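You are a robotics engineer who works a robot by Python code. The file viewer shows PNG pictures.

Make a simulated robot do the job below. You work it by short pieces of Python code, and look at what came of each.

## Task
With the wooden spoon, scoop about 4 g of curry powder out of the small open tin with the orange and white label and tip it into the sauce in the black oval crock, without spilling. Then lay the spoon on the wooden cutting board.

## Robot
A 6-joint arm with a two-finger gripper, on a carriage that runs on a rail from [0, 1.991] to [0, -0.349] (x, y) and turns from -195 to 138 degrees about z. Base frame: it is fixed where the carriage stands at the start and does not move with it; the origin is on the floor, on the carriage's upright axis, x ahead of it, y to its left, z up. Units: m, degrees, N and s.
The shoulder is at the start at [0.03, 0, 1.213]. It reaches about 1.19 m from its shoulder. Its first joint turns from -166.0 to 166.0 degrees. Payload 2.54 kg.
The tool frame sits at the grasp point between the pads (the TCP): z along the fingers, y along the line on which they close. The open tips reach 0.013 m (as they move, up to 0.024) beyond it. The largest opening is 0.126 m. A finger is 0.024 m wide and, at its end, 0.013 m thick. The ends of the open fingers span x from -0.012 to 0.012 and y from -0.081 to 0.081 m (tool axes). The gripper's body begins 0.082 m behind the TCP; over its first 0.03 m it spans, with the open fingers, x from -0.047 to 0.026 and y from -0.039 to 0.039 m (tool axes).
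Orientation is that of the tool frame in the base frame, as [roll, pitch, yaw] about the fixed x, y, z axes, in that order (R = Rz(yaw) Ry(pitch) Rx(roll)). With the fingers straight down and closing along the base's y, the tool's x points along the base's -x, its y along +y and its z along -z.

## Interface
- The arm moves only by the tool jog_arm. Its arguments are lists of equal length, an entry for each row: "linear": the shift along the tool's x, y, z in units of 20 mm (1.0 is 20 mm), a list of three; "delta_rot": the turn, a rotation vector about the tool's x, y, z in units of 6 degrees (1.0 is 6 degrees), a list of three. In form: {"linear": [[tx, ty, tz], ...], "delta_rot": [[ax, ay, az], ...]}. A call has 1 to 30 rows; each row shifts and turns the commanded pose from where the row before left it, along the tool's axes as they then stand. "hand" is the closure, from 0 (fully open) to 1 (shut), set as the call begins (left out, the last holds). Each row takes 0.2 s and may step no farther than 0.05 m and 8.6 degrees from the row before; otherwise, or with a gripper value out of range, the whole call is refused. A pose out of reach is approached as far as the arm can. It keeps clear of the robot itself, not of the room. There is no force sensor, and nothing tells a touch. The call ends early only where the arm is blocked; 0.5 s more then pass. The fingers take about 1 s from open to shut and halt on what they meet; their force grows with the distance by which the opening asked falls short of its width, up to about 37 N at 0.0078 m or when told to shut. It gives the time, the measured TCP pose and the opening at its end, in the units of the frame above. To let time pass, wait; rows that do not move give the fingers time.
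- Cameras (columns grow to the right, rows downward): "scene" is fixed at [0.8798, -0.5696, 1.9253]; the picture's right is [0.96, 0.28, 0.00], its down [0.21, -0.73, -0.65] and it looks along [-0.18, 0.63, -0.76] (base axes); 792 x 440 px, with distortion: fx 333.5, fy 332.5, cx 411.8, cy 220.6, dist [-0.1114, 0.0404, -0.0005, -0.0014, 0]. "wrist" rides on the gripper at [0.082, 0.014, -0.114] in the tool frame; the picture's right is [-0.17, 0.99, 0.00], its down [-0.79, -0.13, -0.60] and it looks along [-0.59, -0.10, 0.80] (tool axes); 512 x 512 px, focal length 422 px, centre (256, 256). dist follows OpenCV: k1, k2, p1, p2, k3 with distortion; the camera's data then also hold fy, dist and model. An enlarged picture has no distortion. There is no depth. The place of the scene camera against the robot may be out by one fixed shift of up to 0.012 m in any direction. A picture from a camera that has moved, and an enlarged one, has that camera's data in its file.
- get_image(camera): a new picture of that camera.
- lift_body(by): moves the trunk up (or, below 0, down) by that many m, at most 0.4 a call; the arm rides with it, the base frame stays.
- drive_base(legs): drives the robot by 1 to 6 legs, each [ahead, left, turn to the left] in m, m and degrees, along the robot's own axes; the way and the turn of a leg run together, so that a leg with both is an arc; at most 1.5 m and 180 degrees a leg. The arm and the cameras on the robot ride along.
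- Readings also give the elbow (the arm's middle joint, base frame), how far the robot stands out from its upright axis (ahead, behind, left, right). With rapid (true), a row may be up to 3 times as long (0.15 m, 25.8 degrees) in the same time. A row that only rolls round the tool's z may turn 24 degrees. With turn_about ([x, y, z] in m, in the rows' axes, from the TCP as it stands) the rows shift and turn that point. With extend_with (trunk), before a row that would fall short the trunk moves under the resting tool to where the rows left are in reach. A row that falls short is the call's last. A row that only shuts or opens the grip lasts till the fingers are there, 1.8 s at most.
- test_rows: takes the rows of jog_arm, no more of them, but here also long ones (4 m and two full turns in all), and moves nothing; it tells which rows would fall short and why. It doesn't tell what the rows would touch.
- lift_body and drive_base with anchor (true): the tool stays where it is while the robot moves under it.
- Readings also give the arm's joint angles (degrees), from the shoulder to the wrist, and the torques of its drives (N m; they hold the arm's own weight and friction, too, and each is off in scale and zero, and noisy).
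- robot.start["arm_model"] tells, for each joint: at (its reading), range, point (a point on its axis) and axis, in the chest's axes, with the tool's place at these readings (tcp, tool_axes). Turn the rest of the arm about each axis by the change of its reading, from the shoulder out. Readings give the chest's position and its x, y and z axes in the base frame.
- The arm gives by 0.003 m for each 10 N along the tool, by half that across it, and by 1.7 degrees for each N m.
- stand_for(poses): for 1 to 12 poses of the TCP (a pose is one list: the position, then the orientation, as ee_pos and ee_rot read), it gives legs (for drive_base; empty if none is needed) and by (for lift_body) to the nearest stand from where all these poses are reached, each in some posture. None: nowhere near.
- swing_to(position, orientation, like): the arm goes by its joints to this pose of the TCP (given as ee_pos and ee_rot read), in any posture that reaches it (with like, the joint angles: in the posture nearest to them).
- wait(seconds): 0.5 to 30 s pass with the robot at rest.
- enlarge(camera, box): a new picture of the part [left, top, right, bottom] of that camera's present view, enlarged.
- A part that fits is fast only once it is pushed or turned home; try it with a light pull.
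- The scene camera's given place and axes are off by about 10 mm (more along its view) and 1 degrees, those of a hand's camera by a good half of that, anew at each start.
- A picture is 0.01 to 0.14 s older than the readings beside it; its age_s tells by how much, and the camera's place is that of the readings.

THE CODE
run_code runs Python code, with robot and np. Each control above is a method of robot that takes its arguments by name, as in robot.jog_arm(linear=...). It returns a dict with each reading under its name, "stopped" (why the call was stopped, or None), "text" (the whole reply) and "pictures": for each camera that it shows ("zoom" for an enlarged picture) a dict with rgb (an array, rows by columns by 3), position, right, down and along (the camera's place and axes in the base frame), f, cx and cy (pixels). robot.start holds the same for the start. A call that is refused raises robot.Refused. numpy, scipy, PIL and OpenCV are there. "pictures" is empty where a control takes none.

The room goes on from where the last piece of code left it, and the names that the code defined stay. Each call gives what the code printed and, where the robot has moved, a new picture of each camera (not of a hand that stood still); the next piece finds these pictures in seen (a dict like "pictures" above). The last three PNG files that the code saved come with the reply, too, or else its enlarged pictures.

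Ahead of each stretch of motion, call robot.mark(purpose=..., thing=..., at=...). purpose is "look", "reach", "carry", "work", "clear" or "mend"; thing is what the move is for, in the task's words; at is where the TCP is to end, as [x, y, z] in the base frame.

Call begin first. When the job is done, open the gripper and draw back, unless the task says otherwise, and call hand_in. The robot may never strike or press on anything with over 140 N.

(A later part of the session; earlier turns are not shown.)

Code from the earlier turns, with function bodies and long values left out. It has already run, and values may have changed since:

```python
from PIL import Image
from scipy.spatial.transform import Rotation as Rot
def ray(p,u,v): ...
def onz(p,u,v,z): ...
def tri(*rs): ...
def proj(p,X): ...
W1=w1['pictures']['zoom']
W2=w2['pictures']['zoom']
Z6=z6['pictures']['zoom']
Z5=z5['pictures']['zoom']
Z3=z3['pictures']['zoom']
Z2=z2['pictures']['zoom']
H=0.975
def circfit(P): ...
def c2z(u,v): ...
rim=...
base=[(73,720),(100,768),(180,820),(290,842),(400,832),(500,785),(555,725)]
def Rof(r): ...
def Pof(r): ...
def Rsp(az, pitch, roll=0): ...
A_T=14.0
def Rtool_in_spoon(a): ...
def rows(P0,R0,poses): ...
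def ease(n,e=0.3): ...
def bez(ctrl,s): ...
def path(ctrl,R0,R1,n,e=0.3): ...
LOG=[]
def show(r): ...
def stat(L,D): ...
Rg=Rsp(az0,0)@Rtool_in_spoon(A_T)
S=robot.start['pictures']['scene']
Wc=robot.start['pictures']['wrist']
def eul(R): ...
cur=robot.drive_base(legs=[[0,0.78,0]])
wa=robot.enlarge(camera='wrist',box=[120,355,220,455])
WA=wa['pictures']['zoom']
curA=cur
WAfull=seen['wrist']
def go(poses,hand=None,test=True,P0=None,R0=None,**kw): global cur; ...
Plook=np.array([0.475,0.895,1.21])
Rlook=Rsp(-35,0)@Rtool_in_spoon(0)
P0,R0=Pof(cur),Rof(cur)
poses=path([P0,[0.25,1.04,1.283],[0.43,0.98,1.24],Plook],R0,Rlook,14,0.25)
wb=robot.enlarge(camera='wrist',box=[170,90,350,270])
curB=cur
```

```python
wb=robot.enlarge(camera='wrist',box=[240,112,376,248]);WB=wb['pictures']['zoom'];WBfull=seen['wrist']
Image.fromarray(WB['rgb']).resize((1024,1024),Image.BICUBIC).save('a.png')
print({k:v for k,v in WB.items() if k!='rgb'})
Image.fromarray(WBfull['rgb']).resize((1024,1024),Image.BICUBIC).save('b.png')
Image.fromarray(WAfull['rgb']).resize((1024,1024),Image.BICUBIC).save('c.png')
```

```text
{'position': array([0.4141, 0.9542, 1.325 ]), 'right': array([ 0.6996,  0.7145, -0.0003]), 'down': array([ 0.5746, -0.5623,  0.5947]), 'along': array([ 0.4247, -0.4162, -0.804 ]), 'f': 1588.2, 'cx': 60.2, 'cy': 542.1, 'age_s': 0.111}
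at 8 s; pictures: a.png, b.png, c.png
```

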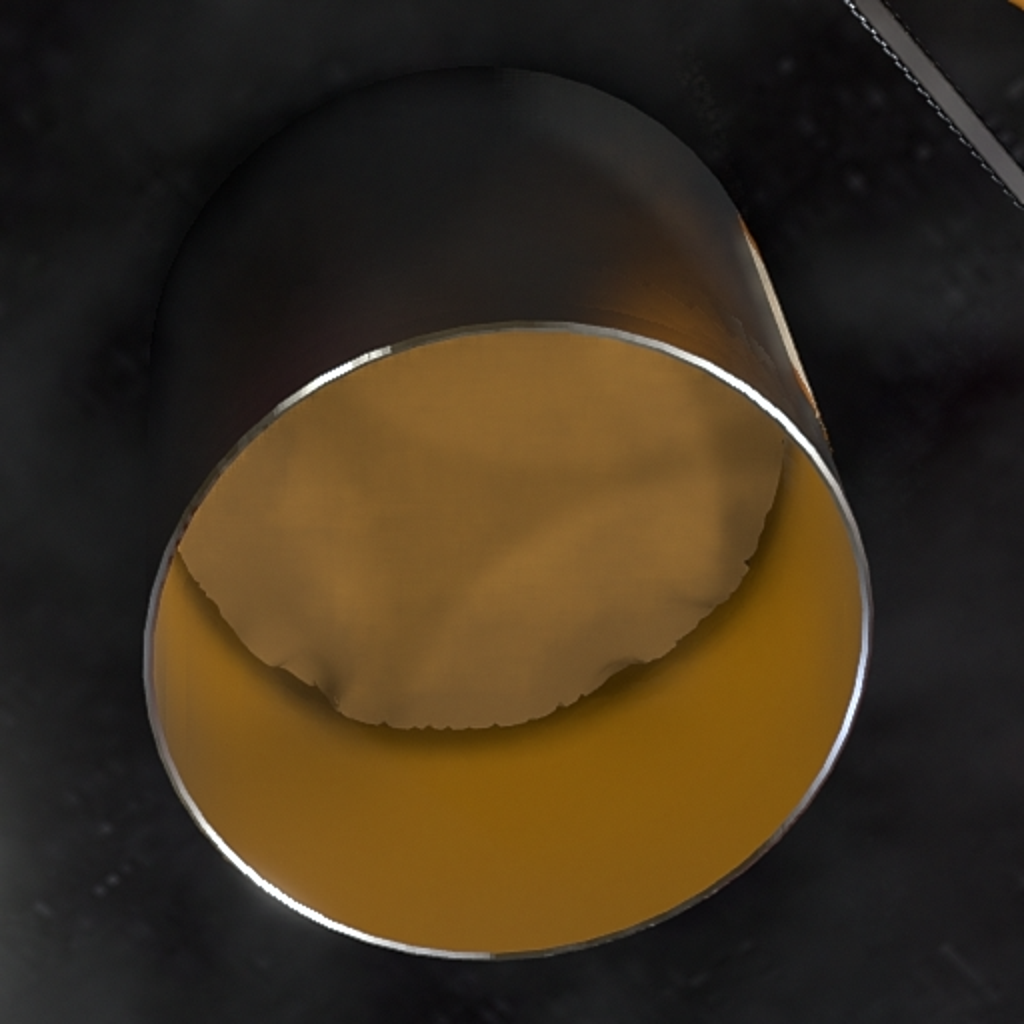

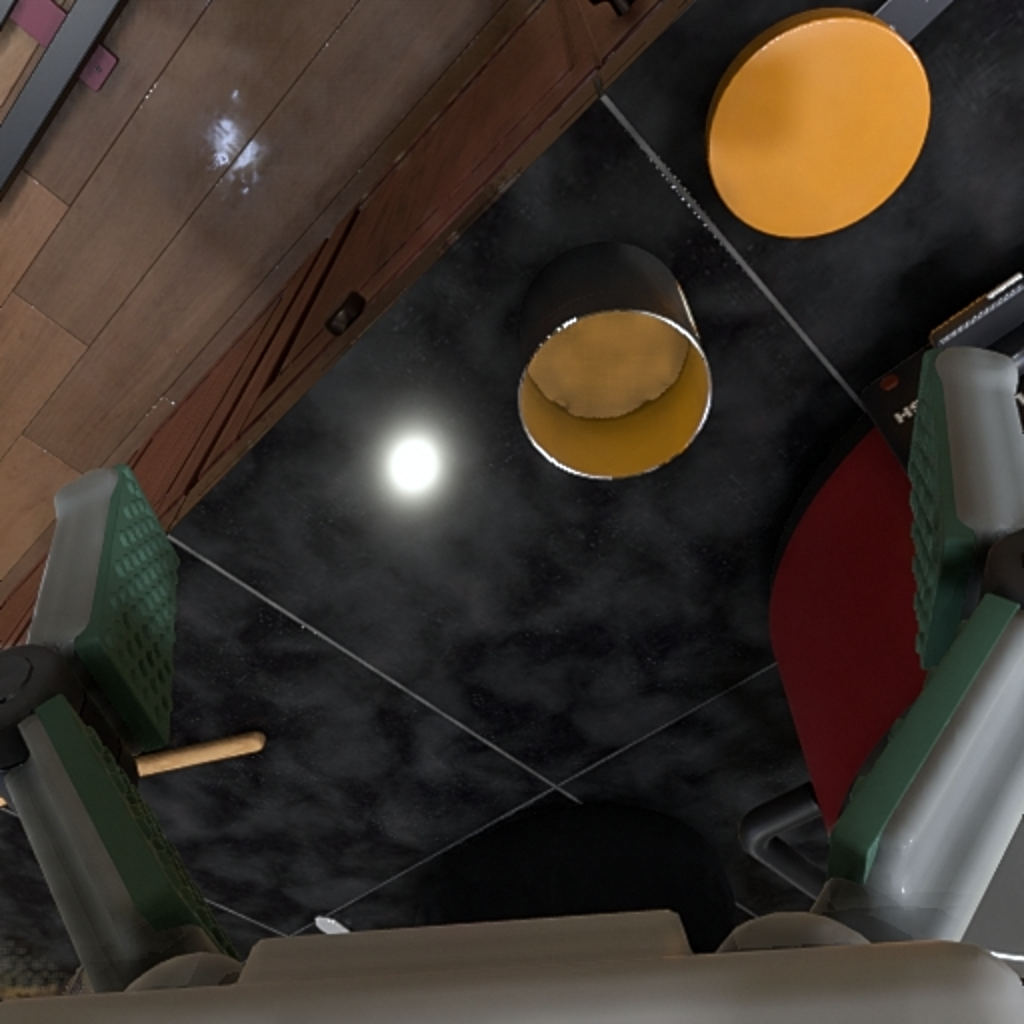

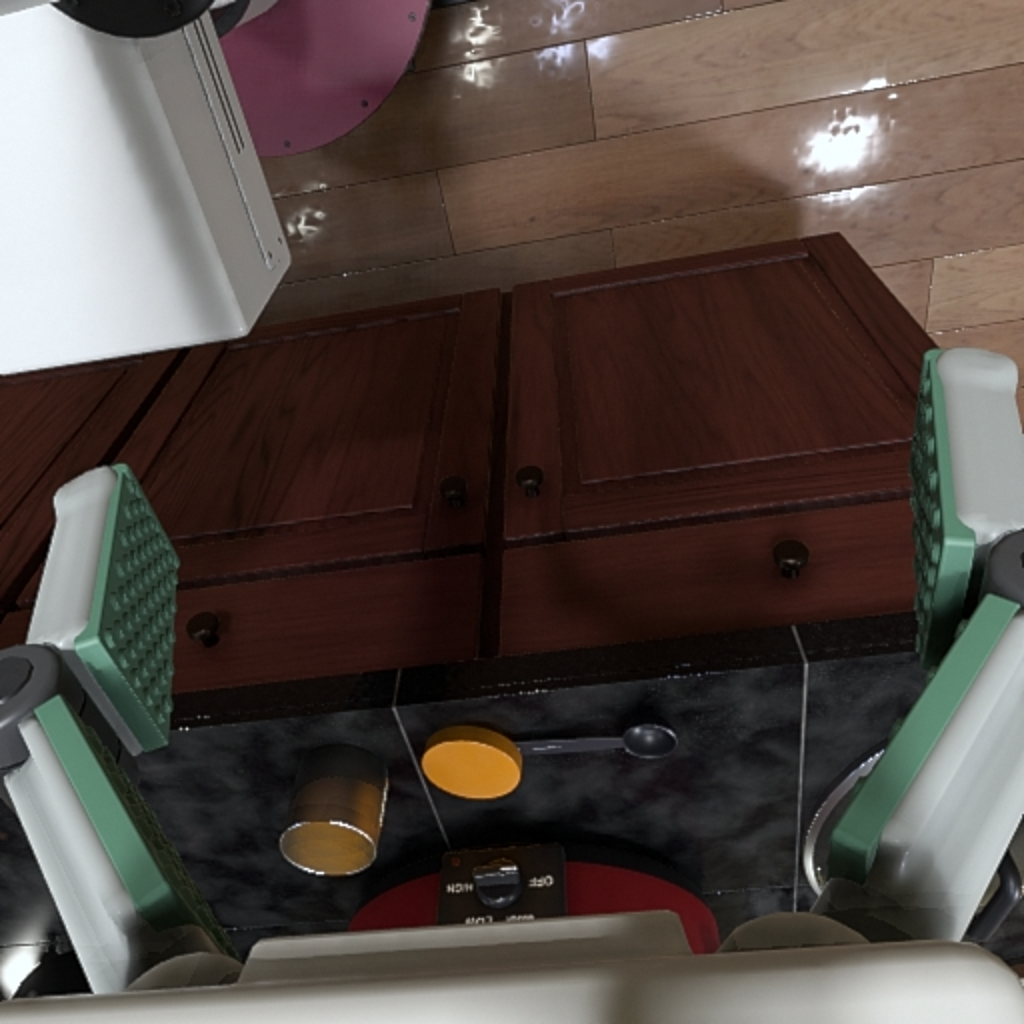

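```python
from scipy.optimize import least_squares
h2=lambda L:[((u+.5)/2-.5,(v+.5)/2-.5) for u,v in L]
rimB=h2([(148,670),(165,570),(235,448),(330,376),(390,349),(540,326),(680,353),(770,408),(840,502),(868,630),(850,715),(790,822),(660,918),(490,957),(370,938),(270,888),(190,806)])
baseB=h2([(165,290),(220,188),(300,118),(400,74),(490,67),(590,88),(680,142),(730,198)])
powB=h2([(180,550),(215,602),(250,652),(290,674),(345,716),(400,725),(460,729),(530,720),(590,692),(660,658),(715,610),(760,540),(782,460)])
rimA=h2([(206,685),(225,632),(300,587),(420,571),(550,593),(650,649),(695,725),(670,785),(590,828),(490,842),(370,826),(260,773)])
baseA=h2([(318,245),(370,195),(440,170),(520,163),(620,183),(700,230),(752,300)])
def fitc(sets,x0):
    def res(x):
        out=[]
        for p,pts,zi,ri in sets:
            P=np.array([onz(p,u,v,x[zi]) for u,v in pts]);out+=list(np.linalg.norm(P[:,:2]-x[:2],axis=1)-x[ri])
        return np.array(out)
    s=least_squares(res,x0);return s.x,np.sqrt(np.mean(s.fun**2))
print(fitc([(WB,rimB,3,2),(WB,baseB,4,2),(WA,rimA,3,2),(WA,baseA,4,2),(WB,powB,5,2)],[.54,.887,.035,1.045,.975,1.0]))
for zb in (0.970,0.975,0.98):
    c,r,e=circfit(np.array([onz(WB,*q,zb) for q in baseB]));print('base',zb,c,r,e)
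for zr in (1.04,1.045,1.05):
    print('rimB',zr,circfit(np.array([onz(WB,*q,zr) for q in rimB])),'A',circfit(np.array([onz(WA,*q,zr) for q in rimA])))
for zp in (0.99,0.995,1.0,1.005):
    print('pow',zp,circfit(np.array([onz(WB,*q,zp) for q in powB])))
for n,q in [('edge942',(603,97)),('edge638',(170,538)),('cross',(556,787))]:
    print(n,onz(WBfull,*h2([q])[0],H))
for n,q in [('edge942',(395,707)),('edge1247',(805,662))]:
    print(n,onz(WAfull,*h2([q])[0],H))
print('spoon end',tri(ray(WBfull,*h2([(265,740)])[0]),ray(Z5,574,74)))
```

```text
(array([0.5556, 0.8737, 0.0362, 1.0373, 0.9663, 0.9897]), np.float64(0.0018518128230843429))
base 0.97 [0.5542 0.8732] 0.03658842269464125 0.00012398055808790056
base 0.975 [0.5523 0.8743] 0.0360730927975518 0.00012223435304438386
base 0.98 [0.5503 0.8754] 0.035557762900431465 0.00012048814800090586
rimB 1.04 (array([0.5538, 0.8721]), np.float64(0.0362706141487045), np.float64(0.00018467101884029922)) A (array([0.5521, 0.8789]), np.float64(0.0353310135576811), np.float64(0.0005135434812799443))
rimB 1.045 (array([0.5514, 0.8735]), np.float64(0.03563428758470741), np.float64(0.0001814311764044899)) A (array([0.5444, 0.8821]), np.float64(0.03483673524825655), np.float64(0.000506359045335901))
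rimB 1.05 (array([0.5489, 0.875 ]), np.float64(0.03499796102068513), np.float64(0.00017819133396871297)) A (array([0.5368, 0.8854]), np.float64(0.03434245693882562), np.float64(0.0004991746093918671))
pow 0.99 (array([0.5558, 0.8719]), np.float64(0.03513602460369726), np.float64(0.0005023449040074954))
pow 0.995 (array([0.5537, 0.8732]), np.float64(0.03461160632603713), np.float64(0.0004948472188730186))
pow 1.0 (array([0.5516, 0.8744]), np.float64(0.03408718804835207), np.float64(0.0004873495337387209))
pow 1.005 (array([0.5495, 0.8756]), np.float64(0.03356276977069549), np.float64(0.0004798518486042511))
edge942 [0.4833 0.9342 0.975 ]
edge638 [0.4845 0.6321 0.975 ]
cross [0.7854 0.6319 0.975 ]
edge942 [0.4777 0.9423 0.975 ]
edge1247 [0.4814 1.2451 0.975 ]
spoon end (array([0.6092, 0.5417, 0.984 ]), [0.0033, 0.0033])
at 8 s; pictures: none, as the robot has not moved
```

```python
G=np.array([0.555,0.426,0.973+0.009])
Pg=G-Rg[:,2]*0.018
Ppre=Pg-Rg[:,2]*0.07
P0,R0=Pof(cur),Rof(cur)
poses=path([P0,[0.54,0.76,1.20],Ppre-Rg[:,2]*0.10+np.array([0,0.03,0]),Ppre],R0,Rg,17,0.25)
robot.mark(purpose='reach',thing='wooden spoon',at=Pg.tolist())
go(poses,hand=0.66);curC=cur
```

```text
rows 17 max step 0.04491576703770681 6.402405509463604
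{'t': 11.3, 'ee_pos': [0.5626, 0.4415, 1.0678], 'ee_rot': [179.7, 14.0, 64.4], 'finger_gap': 0.041, 'joint angles': [25.9, 31.5, 0.0, 136.2, -14.0, 89.5, 89.4], 'stopped': None}
err [-0.0016 -0.0037  0.0004] [-0.1255 -0.2626 -0.0274]
at 12 s; pictures: scene, wrist
```

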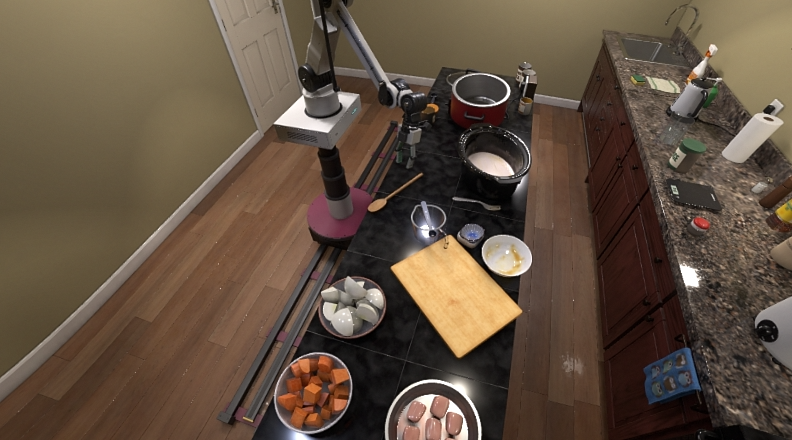

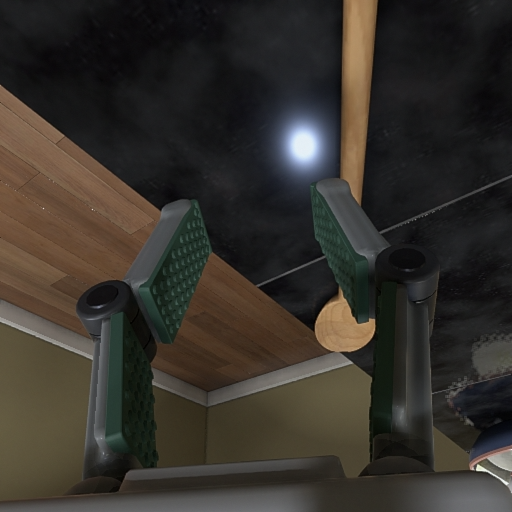

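```python
WCfull=seen['wrist'];SC=seen['scene']
d=np.abs(SC['rgb'].astype(int)-S['rgb'].astype(int)).sum(2)
Image.fromarray(np.clip(d*2,0,255).astype(np.uint8)).resize((1584,880)).save('a.png')
zc=robot.enlarge(camera='scene',box=[355,160,440,220]);ZC=zc['pictures']['zoom']
Image.fromarray(ZC['rgb']).resize((1584,882),Image.BICUBIC).save('b.png')
WC2=robot.get_image(camera='wrist')['pictures']['wrist']
Image.fromarray(WC2['rgb']).resize((1024,1024),Image.BICUBIC).save('c.png')
print({k:v for k,v in WC2.items() if k!='rgb'})
```

```text
{'position': array([0.62  , 0.5338, 1.1581]), 'right': array([ 0.8206, -0.5694,  0.0477]), 'down': array([-0.393 , -0.5018,  0.7706]), 'along': array([-0.4148, -0.6511, -0.6356]), 'f': 421.9, 'cx': 256.0, 'cy': 256.0, 'age_s': 0.124}
at 12 s; pictures: a.png, b.png, c.png
```

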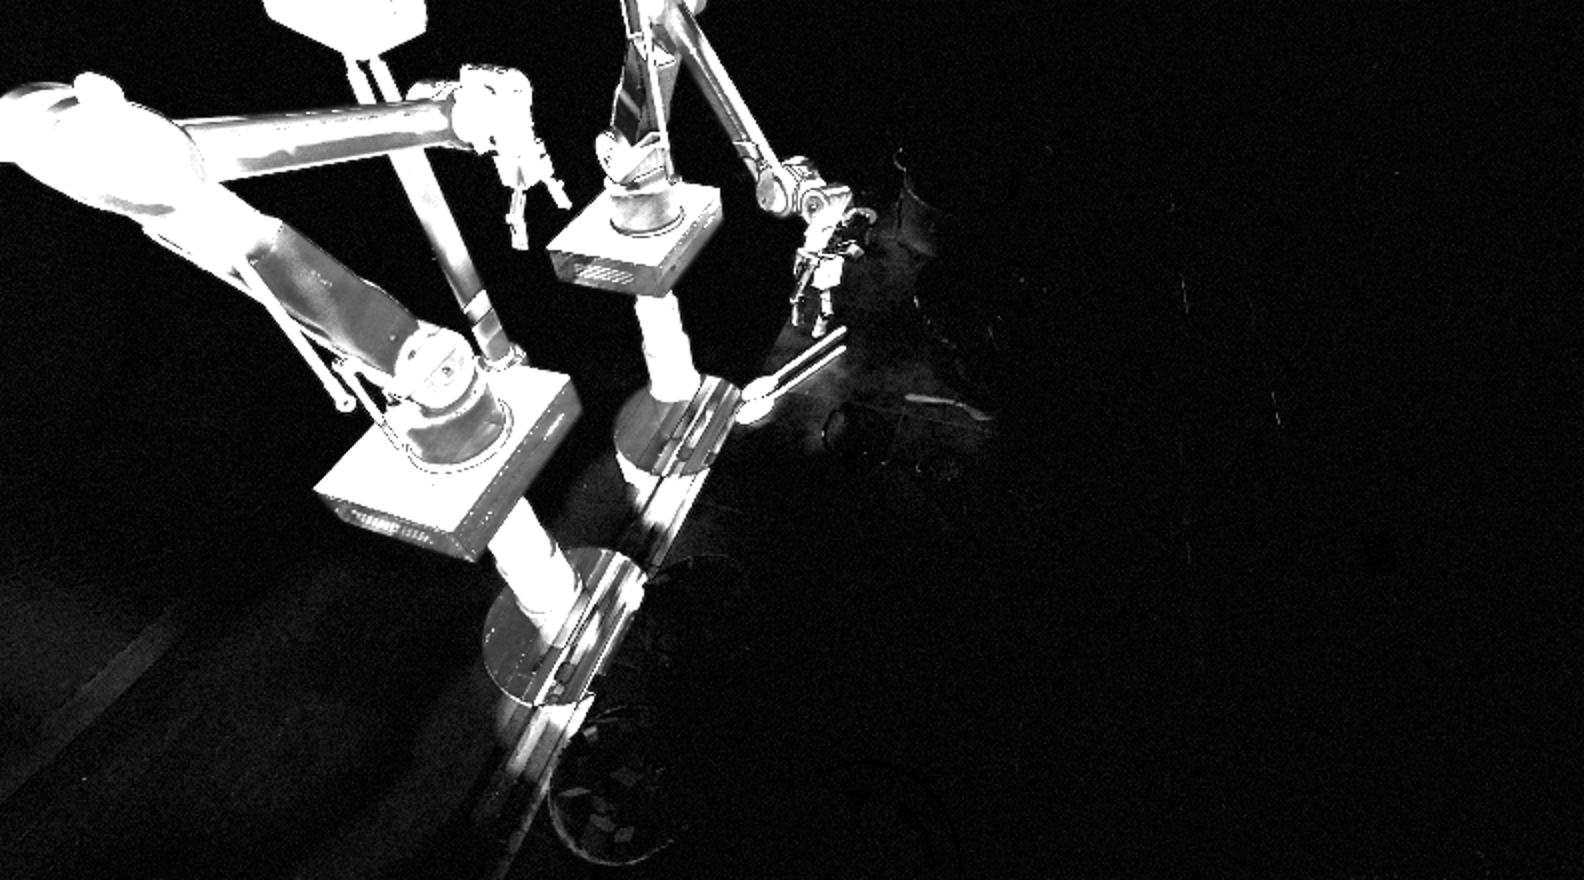

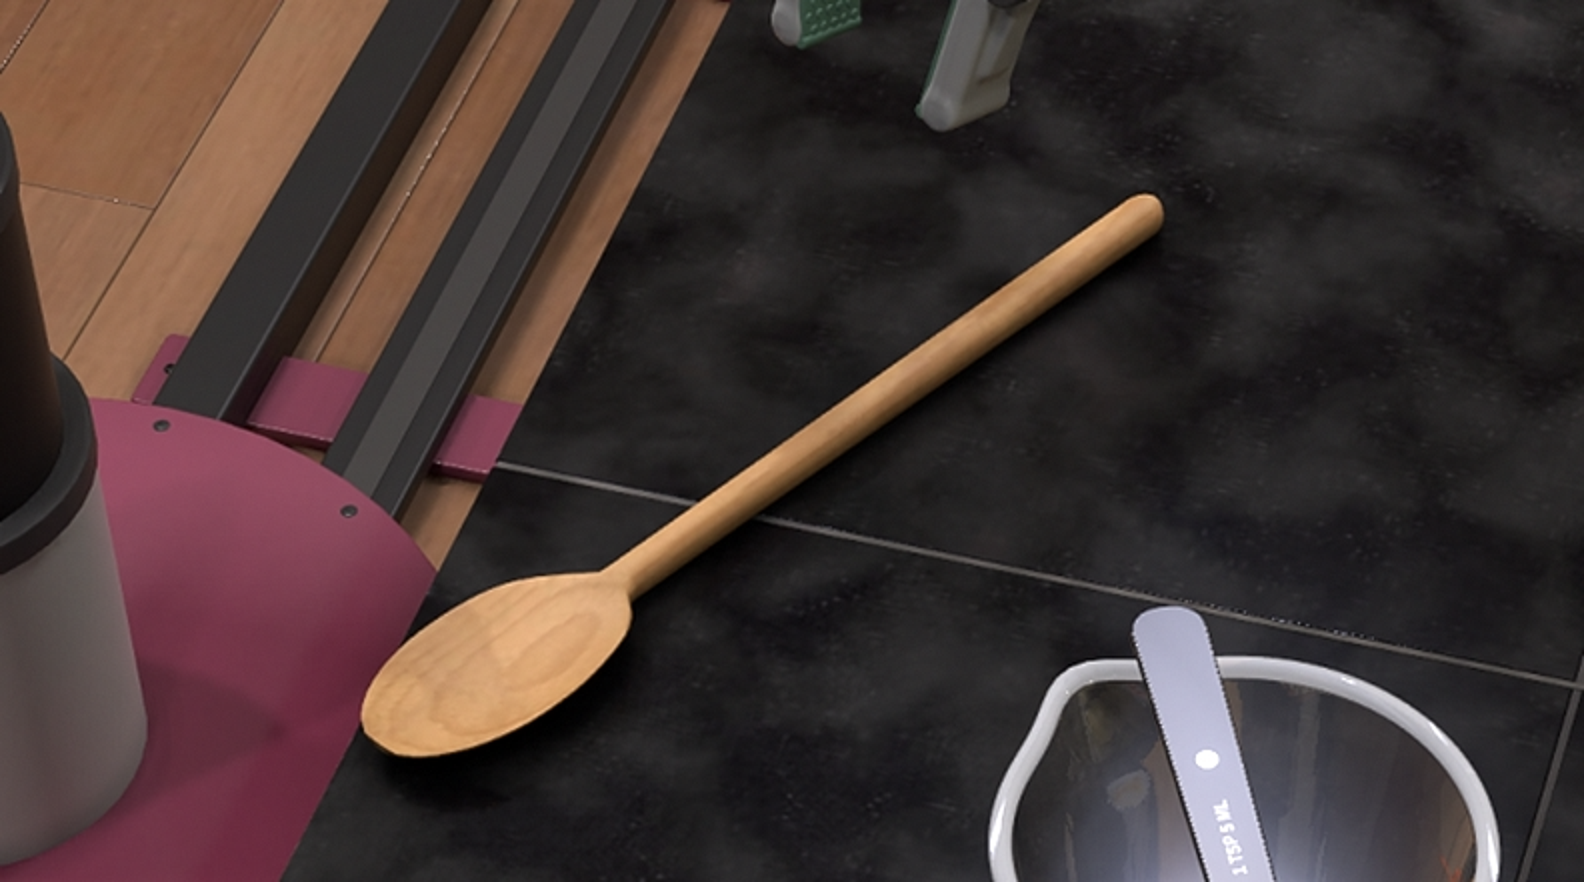

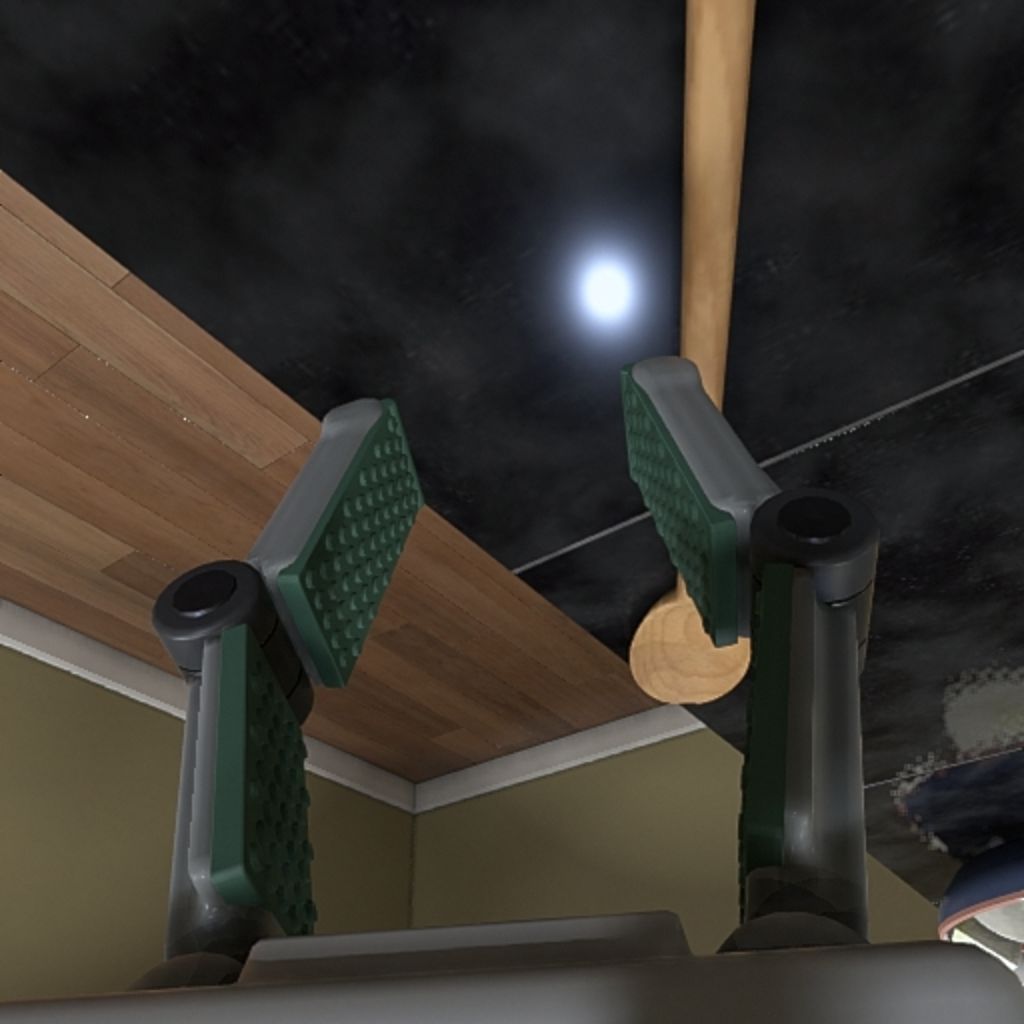

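```python
def camR(p): return np.c_[p['right'],p['down'],p['along']]
for nm,c,p in (('start',robot.start,Wc),('A',curA,WAfull),('A',curA,WA),('B',curB,WBfull),('B',curB,WB),('C',curC,WCfull),('C',curC,WC2)):
    R=Rof(c);print(nm,R.T@(p['position']-Pof(c)),Rot.from_matrix(R.T@camR(p)).as_euler('xyz',degrees=True))
print(curC['text'])
wc1=robot.enlarge(camera='wrist',box=[290,270,400,380])['pictures']['zoom']
wc2=robot.enlarge(camera='wrist',box=[130,150,400,420])['pictures']['zoom']
Image.fromarray(wc1['rgb']).resize((1024,1024),Image.BICUBIC).save('a.png')
Image.fromarray(wc2['rgb']).resize((1024,1024),Image.BICUBIC).save('b.png')
```

```text
start [ 0.0821  0.0143 -0.1132] [-36.742    0.0708  99.4676]
A [ 0.083  0.015 -0.116] [-36.6701   0.1087  99.6335]
A [ 0.083  0.015 -0.116] [-36.6701   0.1087  99.6335]
B [ 0.0829  0.0133 -0.1132] [-36.686    0.0147  99.4954]
B [ 0.0829  0.0133 -0.1132] [-36.686    0.0147  99.4954]
C [ 0.083   0.0125 -0.1137] [-36.7139   0.154   99.5413]
C [ 0.083   0.0125 -0.1137] [-36.7139   0.154   99.5413]
t: 11.3
ee_pos: [0.5626, 0.4415, 1.0678]
ee_rot: [179.7, 14.0, 64.4]
finger_gap: 0.041
joint angles: [25.9, 31.5, 0.0, 136.2, -14.0, 89.5, 89.4]
joint torques: [0.33, -30.03, -0.69, -15.93, -0.22, 0.03, 0.05]
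elbow: [0.24, 0.6648, 1.5916]
joints allow a turn about the tool's z of: [80.0, -260.0]
trunk travel left (down, up): [-0.433, 0.057]
robot x, y, heading: [-0.0012, 0.7668, -0.3]
stands out: [0.648, 0.238, 1.454, 1.347]
chest position: [-0.0005, 0.7687, 1.2132]
chest axes: [[1.0, -0.0061, 0.0], [0.0061, 1.0, 0.0], [0.0, 0.0, 1.0]]
at 12 s; pictures: a.png, b.png
```

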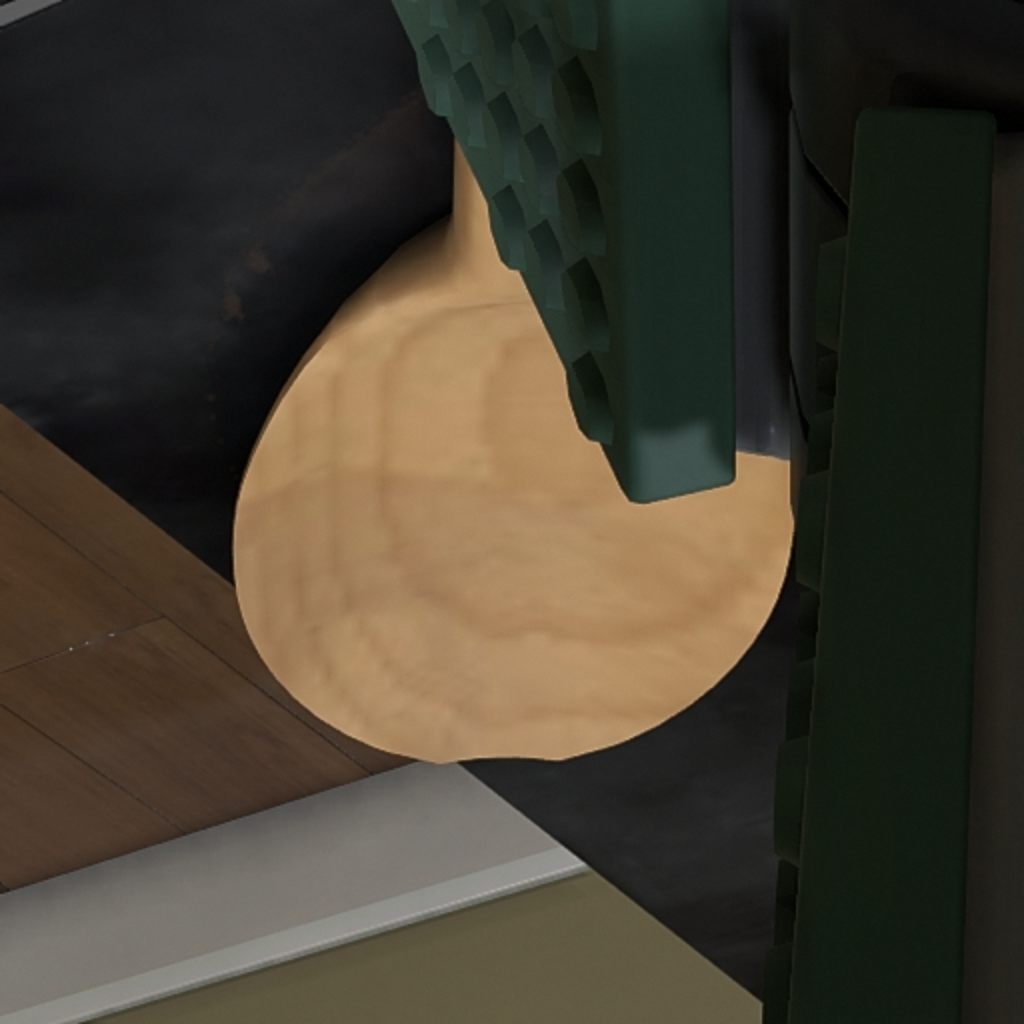

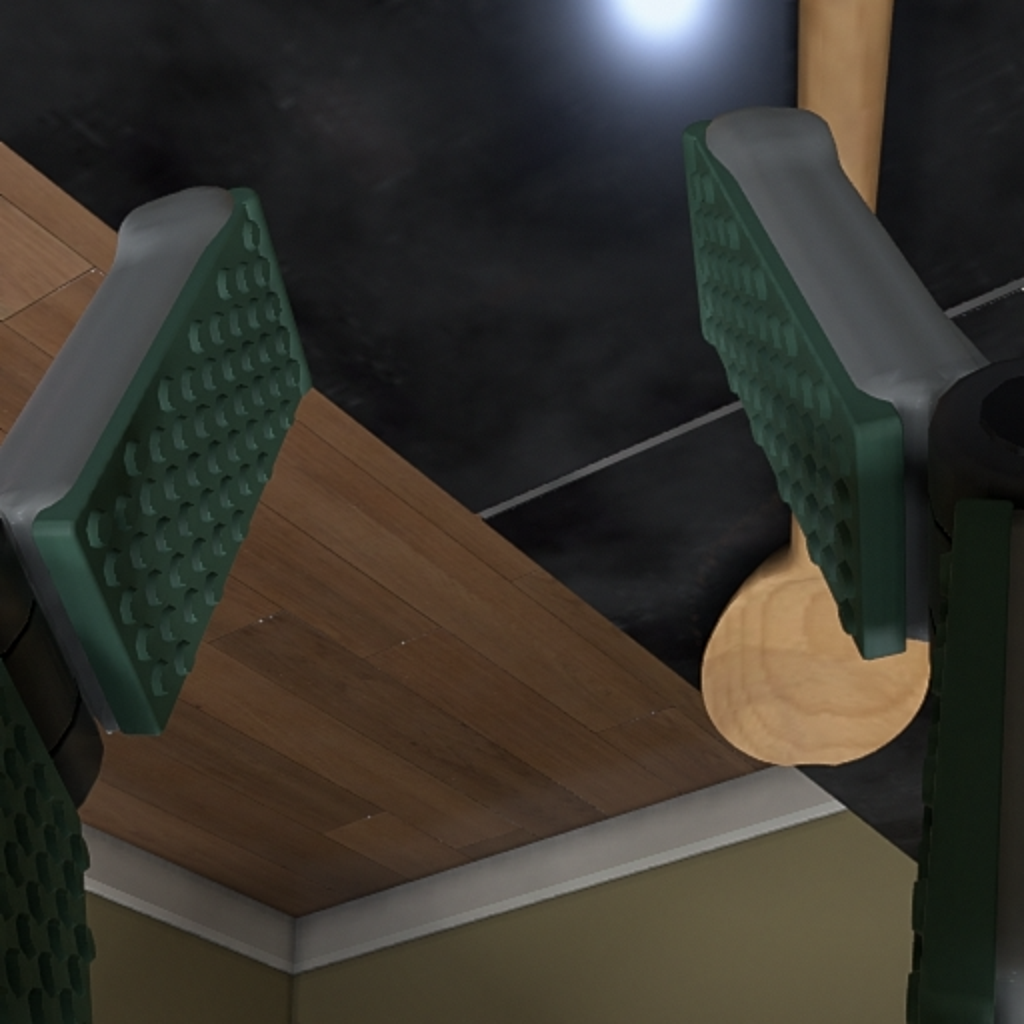

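```python
TC=np.array([0.0825,0.0139,-0.1140]);RC=Rot.from_euler('xyz',[-36.70,0.08,99.53],degrees=True).as_matrix()
def toolpose(p):
    R=camR(p)@RC.T
    u,_,vt=np.linalg.svd(R);R=u@vt
    return p['position']-R@TC,R
def corr(p,x):
    q={k:v for k,v in p.items()}
    if abs(p['position'][2]-1.9253)<1e-3 and abs(p['position'][0]-0.8798)<1e-3:
        M=Rot.from_rotvec(x[9:12]).as_matrix()@camR(p);q['position']=p['position']+x[6:9]
    else:
        P,R=toolpose(p);M=R@Rot.from_rotvec(x[3:6]).as_matrix()@RC;q['position']=p['position']+R@x[0:3]
    q['right'],q['down'],q['along']=M.T
    return q
hh=lambda u,v:((u+.5)/2-.5,(v+.5)/2-.5)
# (picture, pixel, column (0 edge,1 cross, None), row k or None)
grid=[(W2,(111,150),0,0),(W1,(144,204),0,1),(W1,(185,463),1,1),(W2,(217,326),None,0),
 (WAfull,hh(395,707),0,3),(WAfull,hh(805,662),0,4),(WAfull,hh(447,843),None,3),(WAfull,hh(797,900),None,4),
 (WBfull,hh(603,97),0,3),(WBfull,hh(170,538),0,2),(WBfull,hh(556,787),1,2),(WBfull,hh(862,405),None,3),(WBfull,hh(775,664),1,None),(WBfull,hh(290,935),1,None),
 (wc2,hh(482,516),0,1),(wc2,hh(738,405),None,1),(wc2,hh(950,315),None,1),(WC2,hh(1020,353),None,1),(WC2,hh(0,170),0,None),(wc2,hh(918,863),0,None),(WC2,hh(865,788),None,0),
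 (Z6,(185,144),0,0),(Z6,(83,340),0,-1),(Z6,(323,410),1,-1),(Z2,(176,146),0,2),(Z2,(357,357),1,1),(Z3,(245,261),0,3),(Z3,(533,304),None,3),(ZC,hh(497,464),0,1),(ZC,hh(1578,686),1,1),(Z3,(362,28),0,4),(Z2,(622,410),None,1)]
rimS=[c2z(*q) for q in rim];baseS=[c2z(*q) for q in base]
pads=[(wc2,hh(252,190),1,-1,0),(wc2,hh(312,385),-1,-1,0),(wc2,hh(72,522),1,-1,1),(wc2,hh(162,730),-1,-1,1),(wc2,hh(686,130),1,1,0),(wc2,hh(705,335),-1,1,0),(wc2,hh(857,424),1,1,1),(wc2,hh(866,658),-1,1,1)]
def res(x,pr=False):
    out=[];Hh,x0,y0,T,Tx,th=x[12:18];c=x[18:20];r,hr=x[20:22];pw,pg,pz0,pz1=x[22:26]
    cs,sn=np.cos(th),np.sin(th)
    for p,q,col,k in grid:
        X=onz(corr(p,x),*q,Hh);a=cs*(X[0]-x0)+sn*(X[1]-y0);b=-sn*(X[0]-x0)+cs*(X[1]-y0)
        sg=max(0.0007,np.linalg.norm(X-p['position'])**2/(p['position'][2]-Hh)/p['f']*0.8)
        e=[]
        if col is not None: e.append((a-col*Tx)/(sg+(0.0005 if col==0 else 0)))
        if k is not None: e.append((b-k*T)/sg)
        if pr: print(q,np.round(e,1),round(sg,4))
        out+=e
    for p,pts,z,rr,sg in ((WB,rimB,Hh+hr,r-0.0004,.0008),(WB,baseB,Hh,r,.001),(WA,rimA,Hh+hr,r-0.0004,.002),(WA,baseA,Hh,r,.003),(Z3,rimS,Hh+hr,r-0.0004,.002),(Z3,baseS,Hh,r,.003)):
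        q=corr(p,x);P=np.array([onz(q,u,v,z) for u,v in pts]);e=(np.linalg.norm(P[:,:2]-c,axis=1)-rr)/sg;out+=list(e)
        if pr: print(np.round(e*sg*1000,1))
    for p,q,sx,sy,zi in pads:
        P,R=toolpose(p);X=P+R@np.array([sx*pw,sy*pg,(pz0,pz1)[zi]]);e=(proj(corr(p,x),X)[0]-q)/3;out+=list(e)
        if pr: print('pad',np.round(e*3,1))
    P,R=toolpose(wc2)
    for q,sx,sy in ((hh(803,47),-1,-1),(hh(860,25),1,-1),(hh(918,113),-1,1)):
        X=P+R@np.array([sx*pw,sy*pg,pz0]);e=(proj(corr(ZC,x),X)[0]-q)/2;out+=list(e)
        if pr: print('padS',np.round(e*2,1))
    out+=list(x[0:3]/0.004)+list(x[3:6]/0.009)+list(x[6:9]/0.01)+list(x[9:12]/0.017)+[(pw-0.0115)/0.0007,(pg-0.0215)/0.001,(pz0-0.023)/0.002,th/0.02]
    return np.array(out)
x0=np.r_[np.zeros(12),0.973,0.478,0.025,0.305,0.305,0,0.55,0.877,0.036,0.07,0.0115,0.0215,0.023,-0.022]
sol=least_squares(res,x0,x_scale=0.001);XC=sol.x
res(XC,True);sd=np.sqrt(np.diag(np.linalg.inv(sol.jac.T@sol.jac)))
print('chi',np.sqrt(np.mean(sol.fun**2)));print(XC);print(sd)
```

```text
(111, 150) [ 0.3 -0.4] 0.0009
(144, 204) [0.5 0.8] 0.0008
(185, 463) [ 0.1 -0.6] 0.0015
(217, 326) [-0.3] 0.0013
(197.25, 353.25) [-0.4  1.1] 0.002
(402.25, 330.75) [-0.6  0.1] 0.0019
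(223.25, 421.25) [0.1] 0.0029
(398.25, 449.75) [0.4] 0.0038
(301.25, 48.25) [0.3 0.1] 0.0007
(84.75, 268.75) [0.4 0. ] 0.0013
(277.75, 393.25) [-1.   0.2] 0.002
(430.75, 202.25) [-0.3] 0.001
(387.25, 331.75) [-0.5] 0.0015
(144.75, 467.25) [-1.5] 0.0035
(240.75, 257.75) [0.3 0.5] 0.0007
(368.75, 202.25) [0.2] 0.0007
(474.75, 157.25) [-0.6] 0.0007
(509.75, 176.25) [-0.2] 0.0008
(-0.25, 84.75) [-0.6] 0.0007
(458.75, 431.25) [-0.1] 0.0013
(432.25, 393.75) [0.2] 0.0033
(185, 144) [0.2 0.1] 0.0015
(83, 340) [-0.9 -0.9] 0.0012
(323, 410) [-0.1  0.9] 0.0011
(176, 146) [0.5 0.1] 0.0018
(357, 357) [ 0.4 -0.9] 0.0012
(245, 261) [ 0.5 -1.3] 0.001
(533, 304) [0.2] 0.001
(248.25, 231.75) [-0.4  0.8] 0.0007
(788.75, 342.75) [ 0.7 -0.2] 0.0007
(362, 28) [-0.4 -0. ] 0.0013
(622, 410) [0.3] 0.0012
[ 0.3  0.1  0.3  0.1  0.1 -0.1  0.1  0.1 -0.1  0.1 -0.1  0.2  0.2  0.3
  0.1  0.1  0.3]
[-0.1 -0.3 -0.4 -0.2 -0.4 -0.5 -0.3  0. ]
[-0.7 -0.1  0.2  0.5  0.9  0.8  1.1  0.8 -0.  -0.4 -0.9 -1.2]
[-0.8 -0.6 -0.1  0.6  0.6 -0.2  0.1]
[ 0.   0.3  0.7  0.8 -0.4 -0.8  0.   0.3  0.1 -0.4 -1.2 -0.6]
[ 0.3 -0.6 -1.2 -1.9 -2.6 -2.9  0.3]
pad [-19.8  -1.4]
pad [-20.   -2.7]
pad [19.5  1. ]
pad [18.8  4.5]
pad [23.4 -9.9]
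pad [22.7 -9.6]
pad [-22.2   6.6]
pad [-19.4   7. ]
padS [-3.3 -2.6]
padS [-3.2 -3.1]
padS [7.5 3.7]
chi 1.8070569249867448
[ 0.0017  0.0019 -0.0019  0.0177 -0.0015  0.0057  0.0042 -0.0025 -0.0137
  0.0045  0.0029 -0.0008  0.9785  0.4795  0.0165  0.3048  0.3031  0.0005
  0.5474  0.8715  0.0357  0.0701  0.0119  0.0257  0.0232 -0.0273]
[0.0006 0.0003 0.002  0.0013 0.0013 0.0012 0.003  0.0016 0.0029 0.0013
 0.0021 0.0014 0.0016 0.0008 0.0007 0.0003 0.0008 0.0013 0.0004 0.0005
 0.0002 0.0005 0.0002 0.0003 0.0016 0.0018]
at 12 s; pictures: none, as the robot has not moved
```

```python
def res2(x,pr=False):
    global pads
    keep=pads;pads=[]
    out=list(res(x[:26],pr));pads=keep
    pw,pg,pz0,pz1=x[22:26];pg1=x[26];pw1=x[27]
    for p,q,sx,sy,zi in pads:
        P,R=toolpose(p);X=P+R@np.array([sx*(pw,pw1)[zi],sy*(pg,pg1)[zi],(pz0,pz1)[zi]]);e=(proj(corr(p,x),X)[0]-q)/2.5;out+=list(e)
        if pr: print('pad',np.round(e*2.5,1))
    out.append((pw1-0.0115)/0.0007)
    return np.array(out)
sol=least_squares(res2,np.r_[x0,0.028,0.0115],x_scale=0.001);XC=sol.x
res2(XC,True);sd=np.sqrt(np.diag(np.linalg.inv(sol.jac.T@sol.jac)))
print('chi',np.sqrt(np.mean(sol.fun**2)));print(XC);print(sd)
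C=lambda p:corr(p,XC)
H=XC[12]
print('tipL',tri(ray(C(wc1),*hh(440,763)),ray(C(ZC),*hh(361,730))))
print('tipR',tri(ray(C(wc1),*hh(560,760)),ray(C(ZC),*hh(393,756))))
print('neck',tri(ray(C(wc1),*hh(452,218)),ray(C(ZC),*hh(603,571))))
# handle axis: planes from both cameras
def plane(p,a,b):
    o,d1=ray(p,*a);_,d2=ray(p,*b);n=np.cross(d1,d2);n/=np.linalg.norm(n);return n,n@o
n1,c1=plane(C(WC2),hh(721.5,0),hh(704,340));n2,c2=plane(C(ZC),hh(640,570),hh(1130,222))
for y in (0.29,0.35,0.40,0.45,0.49):
    xz=np.linalg.solve([[n1[0],n1[2]],[n2[0],n2[2]]],[c1-n1[1]*y,c2-n2[1]*y]);print(y,xz,xz[1]-H)
print('end',onz(C(ZC),*hh(1159,201),H+0.007))
print('handle dia',np.linalg.norm(onz(C(WC2),*hh(687,0),H+.008)-onz(C(WC2),*hh(756,0),H+.008)),np.linalg.norm(onz(C(WC2),*hh(680,340),H+.008)-onz(C(WC2),*hh(728,340),H+.008)))
```

```text
(111, 150) [-0.2 -0.4] 0.0009
(144, 204) [0.1 1.2] 0.0008
(185, 463) [ 0.2 -0.4] 0.0015
(217, 326) [-0.4] 0.0013
(197.25, 353.25) [-0.3  0.9] 0.002
(402.25, 330.75) [-0.4  0.1] 0.0019
(223.25, 421.25) [-0.] 0.0029
(398.25, 449.75) [0.4] 0.0038
(301.25, 48.25) [0.  0.2] 0.0007
(84.75, 268.75) [ 0.1 -0.1] 0.0013
(277.75, 393.25) [-0.9 -0. ] 0.002
(430.75, 202.25) [-0.2] 0.001
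(387.25, 331.75) [-0.5] 0.0015
(144.75, 467.25) [-1.5] 0.0035
(240.75, 257.75) [0.5 0.4] 0.0007
(368.75, 202.25) [0.2] 0.0007
(474.75, 157.25) [-0.7] 0.0007
(509.75, 176.25) [-0.2] 0.0008
(-0.25, 84.75) [-0.2] 0.0007
(458.75, 431.25) [-0.] 0.0013
(432.25, 393.75) [-0.2] 0.0033
(185, 144) [0.3 0. ] 0.0015
(83, 340) [-0.7 -0.8] 0.0012
(323, 410) [-0.1  1. ] 0.0011
(176, 146) [0.6 0. ] 0.0018
(357, 357) [ 0.4 -0.9] 0.0012
(245, 261) [ 0.6 -1.3] 0.001
(533, 304) [0.3] 0.001
(248.25, 231.75) [-0.2  0.5] 0.0007
(788.75, 342.75) [ 0.6 -0.3] 0.0007
(362, 28) [-0.4  0.1] 0.0013
(622, 410) [0.3] 0.0012
[ 0.4  0.1  0.4  0.3  0.2 -0.   0.2  0.2 -0.   0.  -0.2  0.1  0.1  0.2
  0.   0.   0.3]
[-0.1 -0.2 -0.3 -0.2 -0.4 -0.4 -0.3  0. ]
[-0.5 -0.1 -0.1 -0.1  0.2  0.2  0.8  0.8  0.4  0.2 -0.2 -0.6]
[-0.8 -0.9 -0.7 -0.1 -0.1 -0.8 -0.2]
[-0.3 -0.2  0.3  0.5 -0.5 -0.7  0.3  0.6  0.4 -0.1 -1.2 -0.7]
[-0.1 -0.9 -1.4 -1.9 -2.5 -2.7  0.6]
padS [1.  0.4]
padS [ 1.4 -0.3]
padS [0.4 0.1]
pad [0.9 1.2]
pad [-0.8  0.2]
pad [-0.2  0.1]
pad [-0.1  0.7]
pad [-0.2 -0.5]
pad [ 1.  -0.9]
pad [-0.2  0.5]
pad [-0.2 -1.2]
chi 0.4493478698355806
[ 0.0031  0.0021 -0.0017  0.0172 -0.0024  0.0048  0.0056 -0.0022 -0.0144
  0.0049  0.0026  0.0003  0.9779  0.4803  0.0168  0.305   0.3034  0.0016
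  0.547   0.8725  0.0358  0.0702  0.012   0.0214  0.0232 -0.0246  0.0294
  0.0119]
[0.0006 0.0002 0.002  0.0013 0.0013 0.0012 0.003  0.0016 0.0029 0.0013
 0.0021 0.0014 0.0016 0.0008 0.0007 0.0003 0.0008 0.0013 0.0004 0.0005
 0.0002 0.0005 0.0003 0.0003 0.0016 0.0017 0.0003 0.0003]
tipL (array([0.4861, 0.2074, 0.9895]), [0.0011, 0.0011])
tipR (array([0.4966, 0.2014, 0.9896]), [0.0003, 0.0003])
neck (array([0.526 , 0.284 , 0.9846]), [0.0018, 0.0018])
0.29 [0.536  0.9862] 0.008333320835367863
0.35 [0.5672 0.9864] 0.008486954263946966
0.4 [0.5932 0.9865] 0.008614982121096348
0.45 [0.6192 0.9866] 0.00874300997824562
0.49 [0.64   0.9867] 0.008845432263964947
end [0.6287 0.4715 0.9849]
handle dia 0.013041646393302847 0.012708562277692514
at 12 s; pictures: none, as the robot has not moved
```

```python
PA,RA=toolpose(WA);PB,RB=toolpose(WB);PC,RCc=toolpose(WC2)
print('B pred/meas',PA+(Plook-Pof(curA)),PB,Pof(curB))
print('C pred/meas',PB+(Ppre-Pof(curB)),PC,Pof(curC))
def now():
    p=robot.get_image(camera='wrist')['pictures']['wrist'];P,R=toolpose(p)
    Rm=Rot.from_matrix([R,Rof(cur)]).mean(weights=[.7,.3]).as_matrix()
    return 0.7*P+0.3*Pof(cur),Rm
az0=-117.5
Rg=Rsp(az0,0)@Rtool_in_spoon(A_T)
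G=np.array([0.5699,0.3552,H+0.008])
Pg=G-Rg[:,2]*0.0200
P0,R0=now()
poses=path([P0,Pg+np.array([0.002,0.02,0.052]),Pg+np.array([0,0,0.035]),Pg],R0,Rg,8,0.35)
print(Pg)
robot.mark(purpose='reach',thing='wooden spoon',at=Pg.tolist())
go(poses,P0=P0,R0=R0)
WD=robot.get_image(camera='wrist')['pictures']['wrist'];print(toolpose(WD)[0])
zd=robot.enlarge(camera='scene',box=[362,160,432,220])['pictures']['zoom']
```

```text
B pred/meas [0.4745 0.896  1.212 ] [0.4734 0.8958 1.2107] [0.4742 0.8961 1.2115]
C pred/meas [0.5634 0.4449 1.0666] [0.5616 0.4424 1.0674] [0.5626 0.4415 1.0678]
[0.5721 0.3595 1.0053]
rows 8 max step 0.025869285691437746 0.38578328117251226
{'t': 13.7, 'ee_pos': [0.5734, 0.3588, 1.0062], 'ee_rot': [-179.8, 14.1, 62.6], 'finger_gap': 0.0413, 'joint angles': [31.7, 42.1, 0.0, 138.6, -14.1, 88.9, 85.5], 'stopped': None}
err [ 0.0013 -0.0007  0.0009] [0.0007 0.2183 0.0514]
[0.5732 0.3593 1.0067]
at 14 s; pictures: scene, wrist, 047_zoom.png
```

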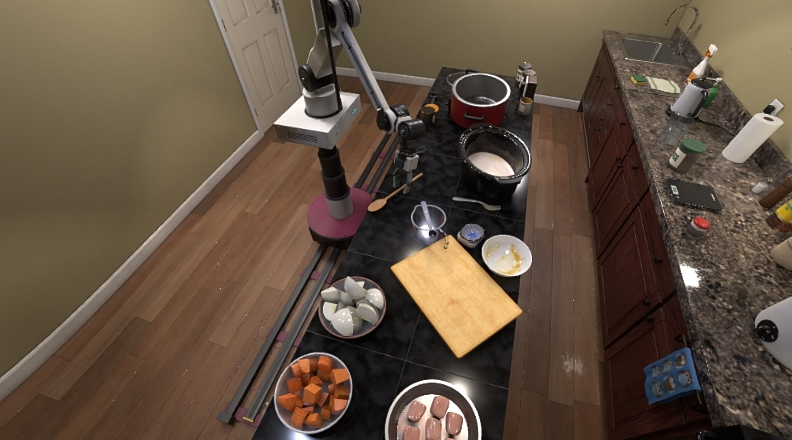

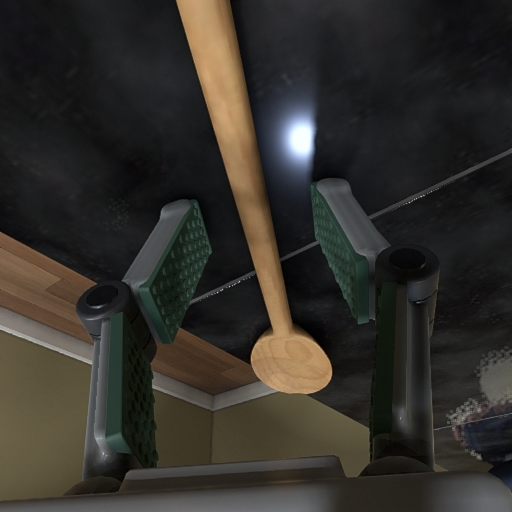

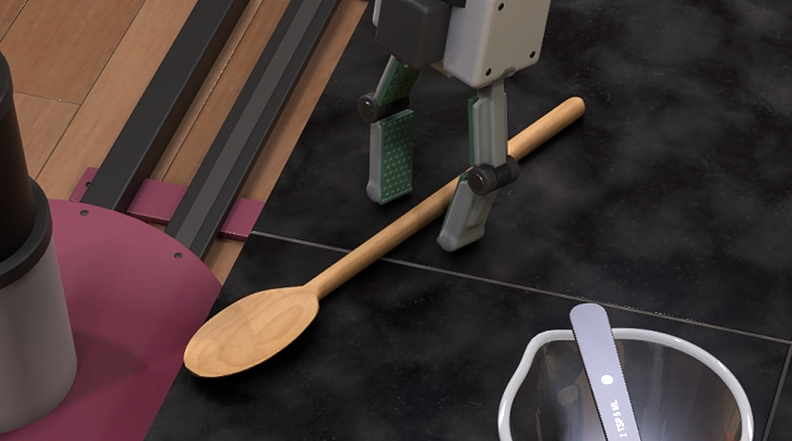

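```python
wd1=robot.enlarge(camera='wrist',box=[241,310,341,410])['pictures']['zoom']
zd2=robot.enlarge(camera='scene',box=[362,190,395,218])['pictures']['zoom']
Image.fromarray(wd1['rgb']).resize((1024,1024),Image.BICUBIC).save('a.png')
Image.fromarray(zd2['rgb']).save('b.png')
def segwood(rgb):
    r,g,b=[rgb[...,i].astype(float) for i in range(3)]
    return (r>95)&(r-b>35)&(g>0.6*r)
m=segwood(WD['rgb'])
cl=[]
for v in (20,60,100,150,200,250,300):
    u=np.where(m[v,170:300])[0]+170
    if v>=250: u=u[u>245]
    print(v,u.min(),u.max());cl.append(((u.min()+u.max())/2,v))
n1,c1=plane(C(WD),cl[0],cl[-1]);n2,c2=plane(C(ZC),hh(640,570),hh(1130,222));n3,c3=plane(C(WC2),hh(721.5,0),hh(704,340))
PD,RD=toolpose(WD)
for y in (0.29,0.355,0.42):
    for (na,ca) in ((n2,c2),(n3,c3)):
        xz=np.linalg.solve([[n1[0],n1[2]],[na[0],na[2]]],[c1-n1[1]*y,ca-na[1]*y]);X=np.array([xz[0],y,xz[1]]);print(X,RD.T@(X-PD))
```

```text
20 182 229
60 194 237
100 205 245
150 220 251
200 236 257
250 250 272
300 265 284
[0.5356 0.29   0.9858] [-0.0712 -0.0013  0.0397]
[0.5358 0.29   0.987 ] [-0.0714 -0.0011  0.0384]
[0.5697 0.355  0.9862] [-0.0002 -0.0011  0.0212]
[0.5698 0.355  0.9866] [-0.0003 -0.001   0.0208]
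[0.6038 0.42   0.9867] [ 0.0708 -0.0008  0.0027]
[0.6037 0.42   0.9863] [ 0.0709 -0.0008  0.0032]
at 14 s; pictures: a.png, b.png
```

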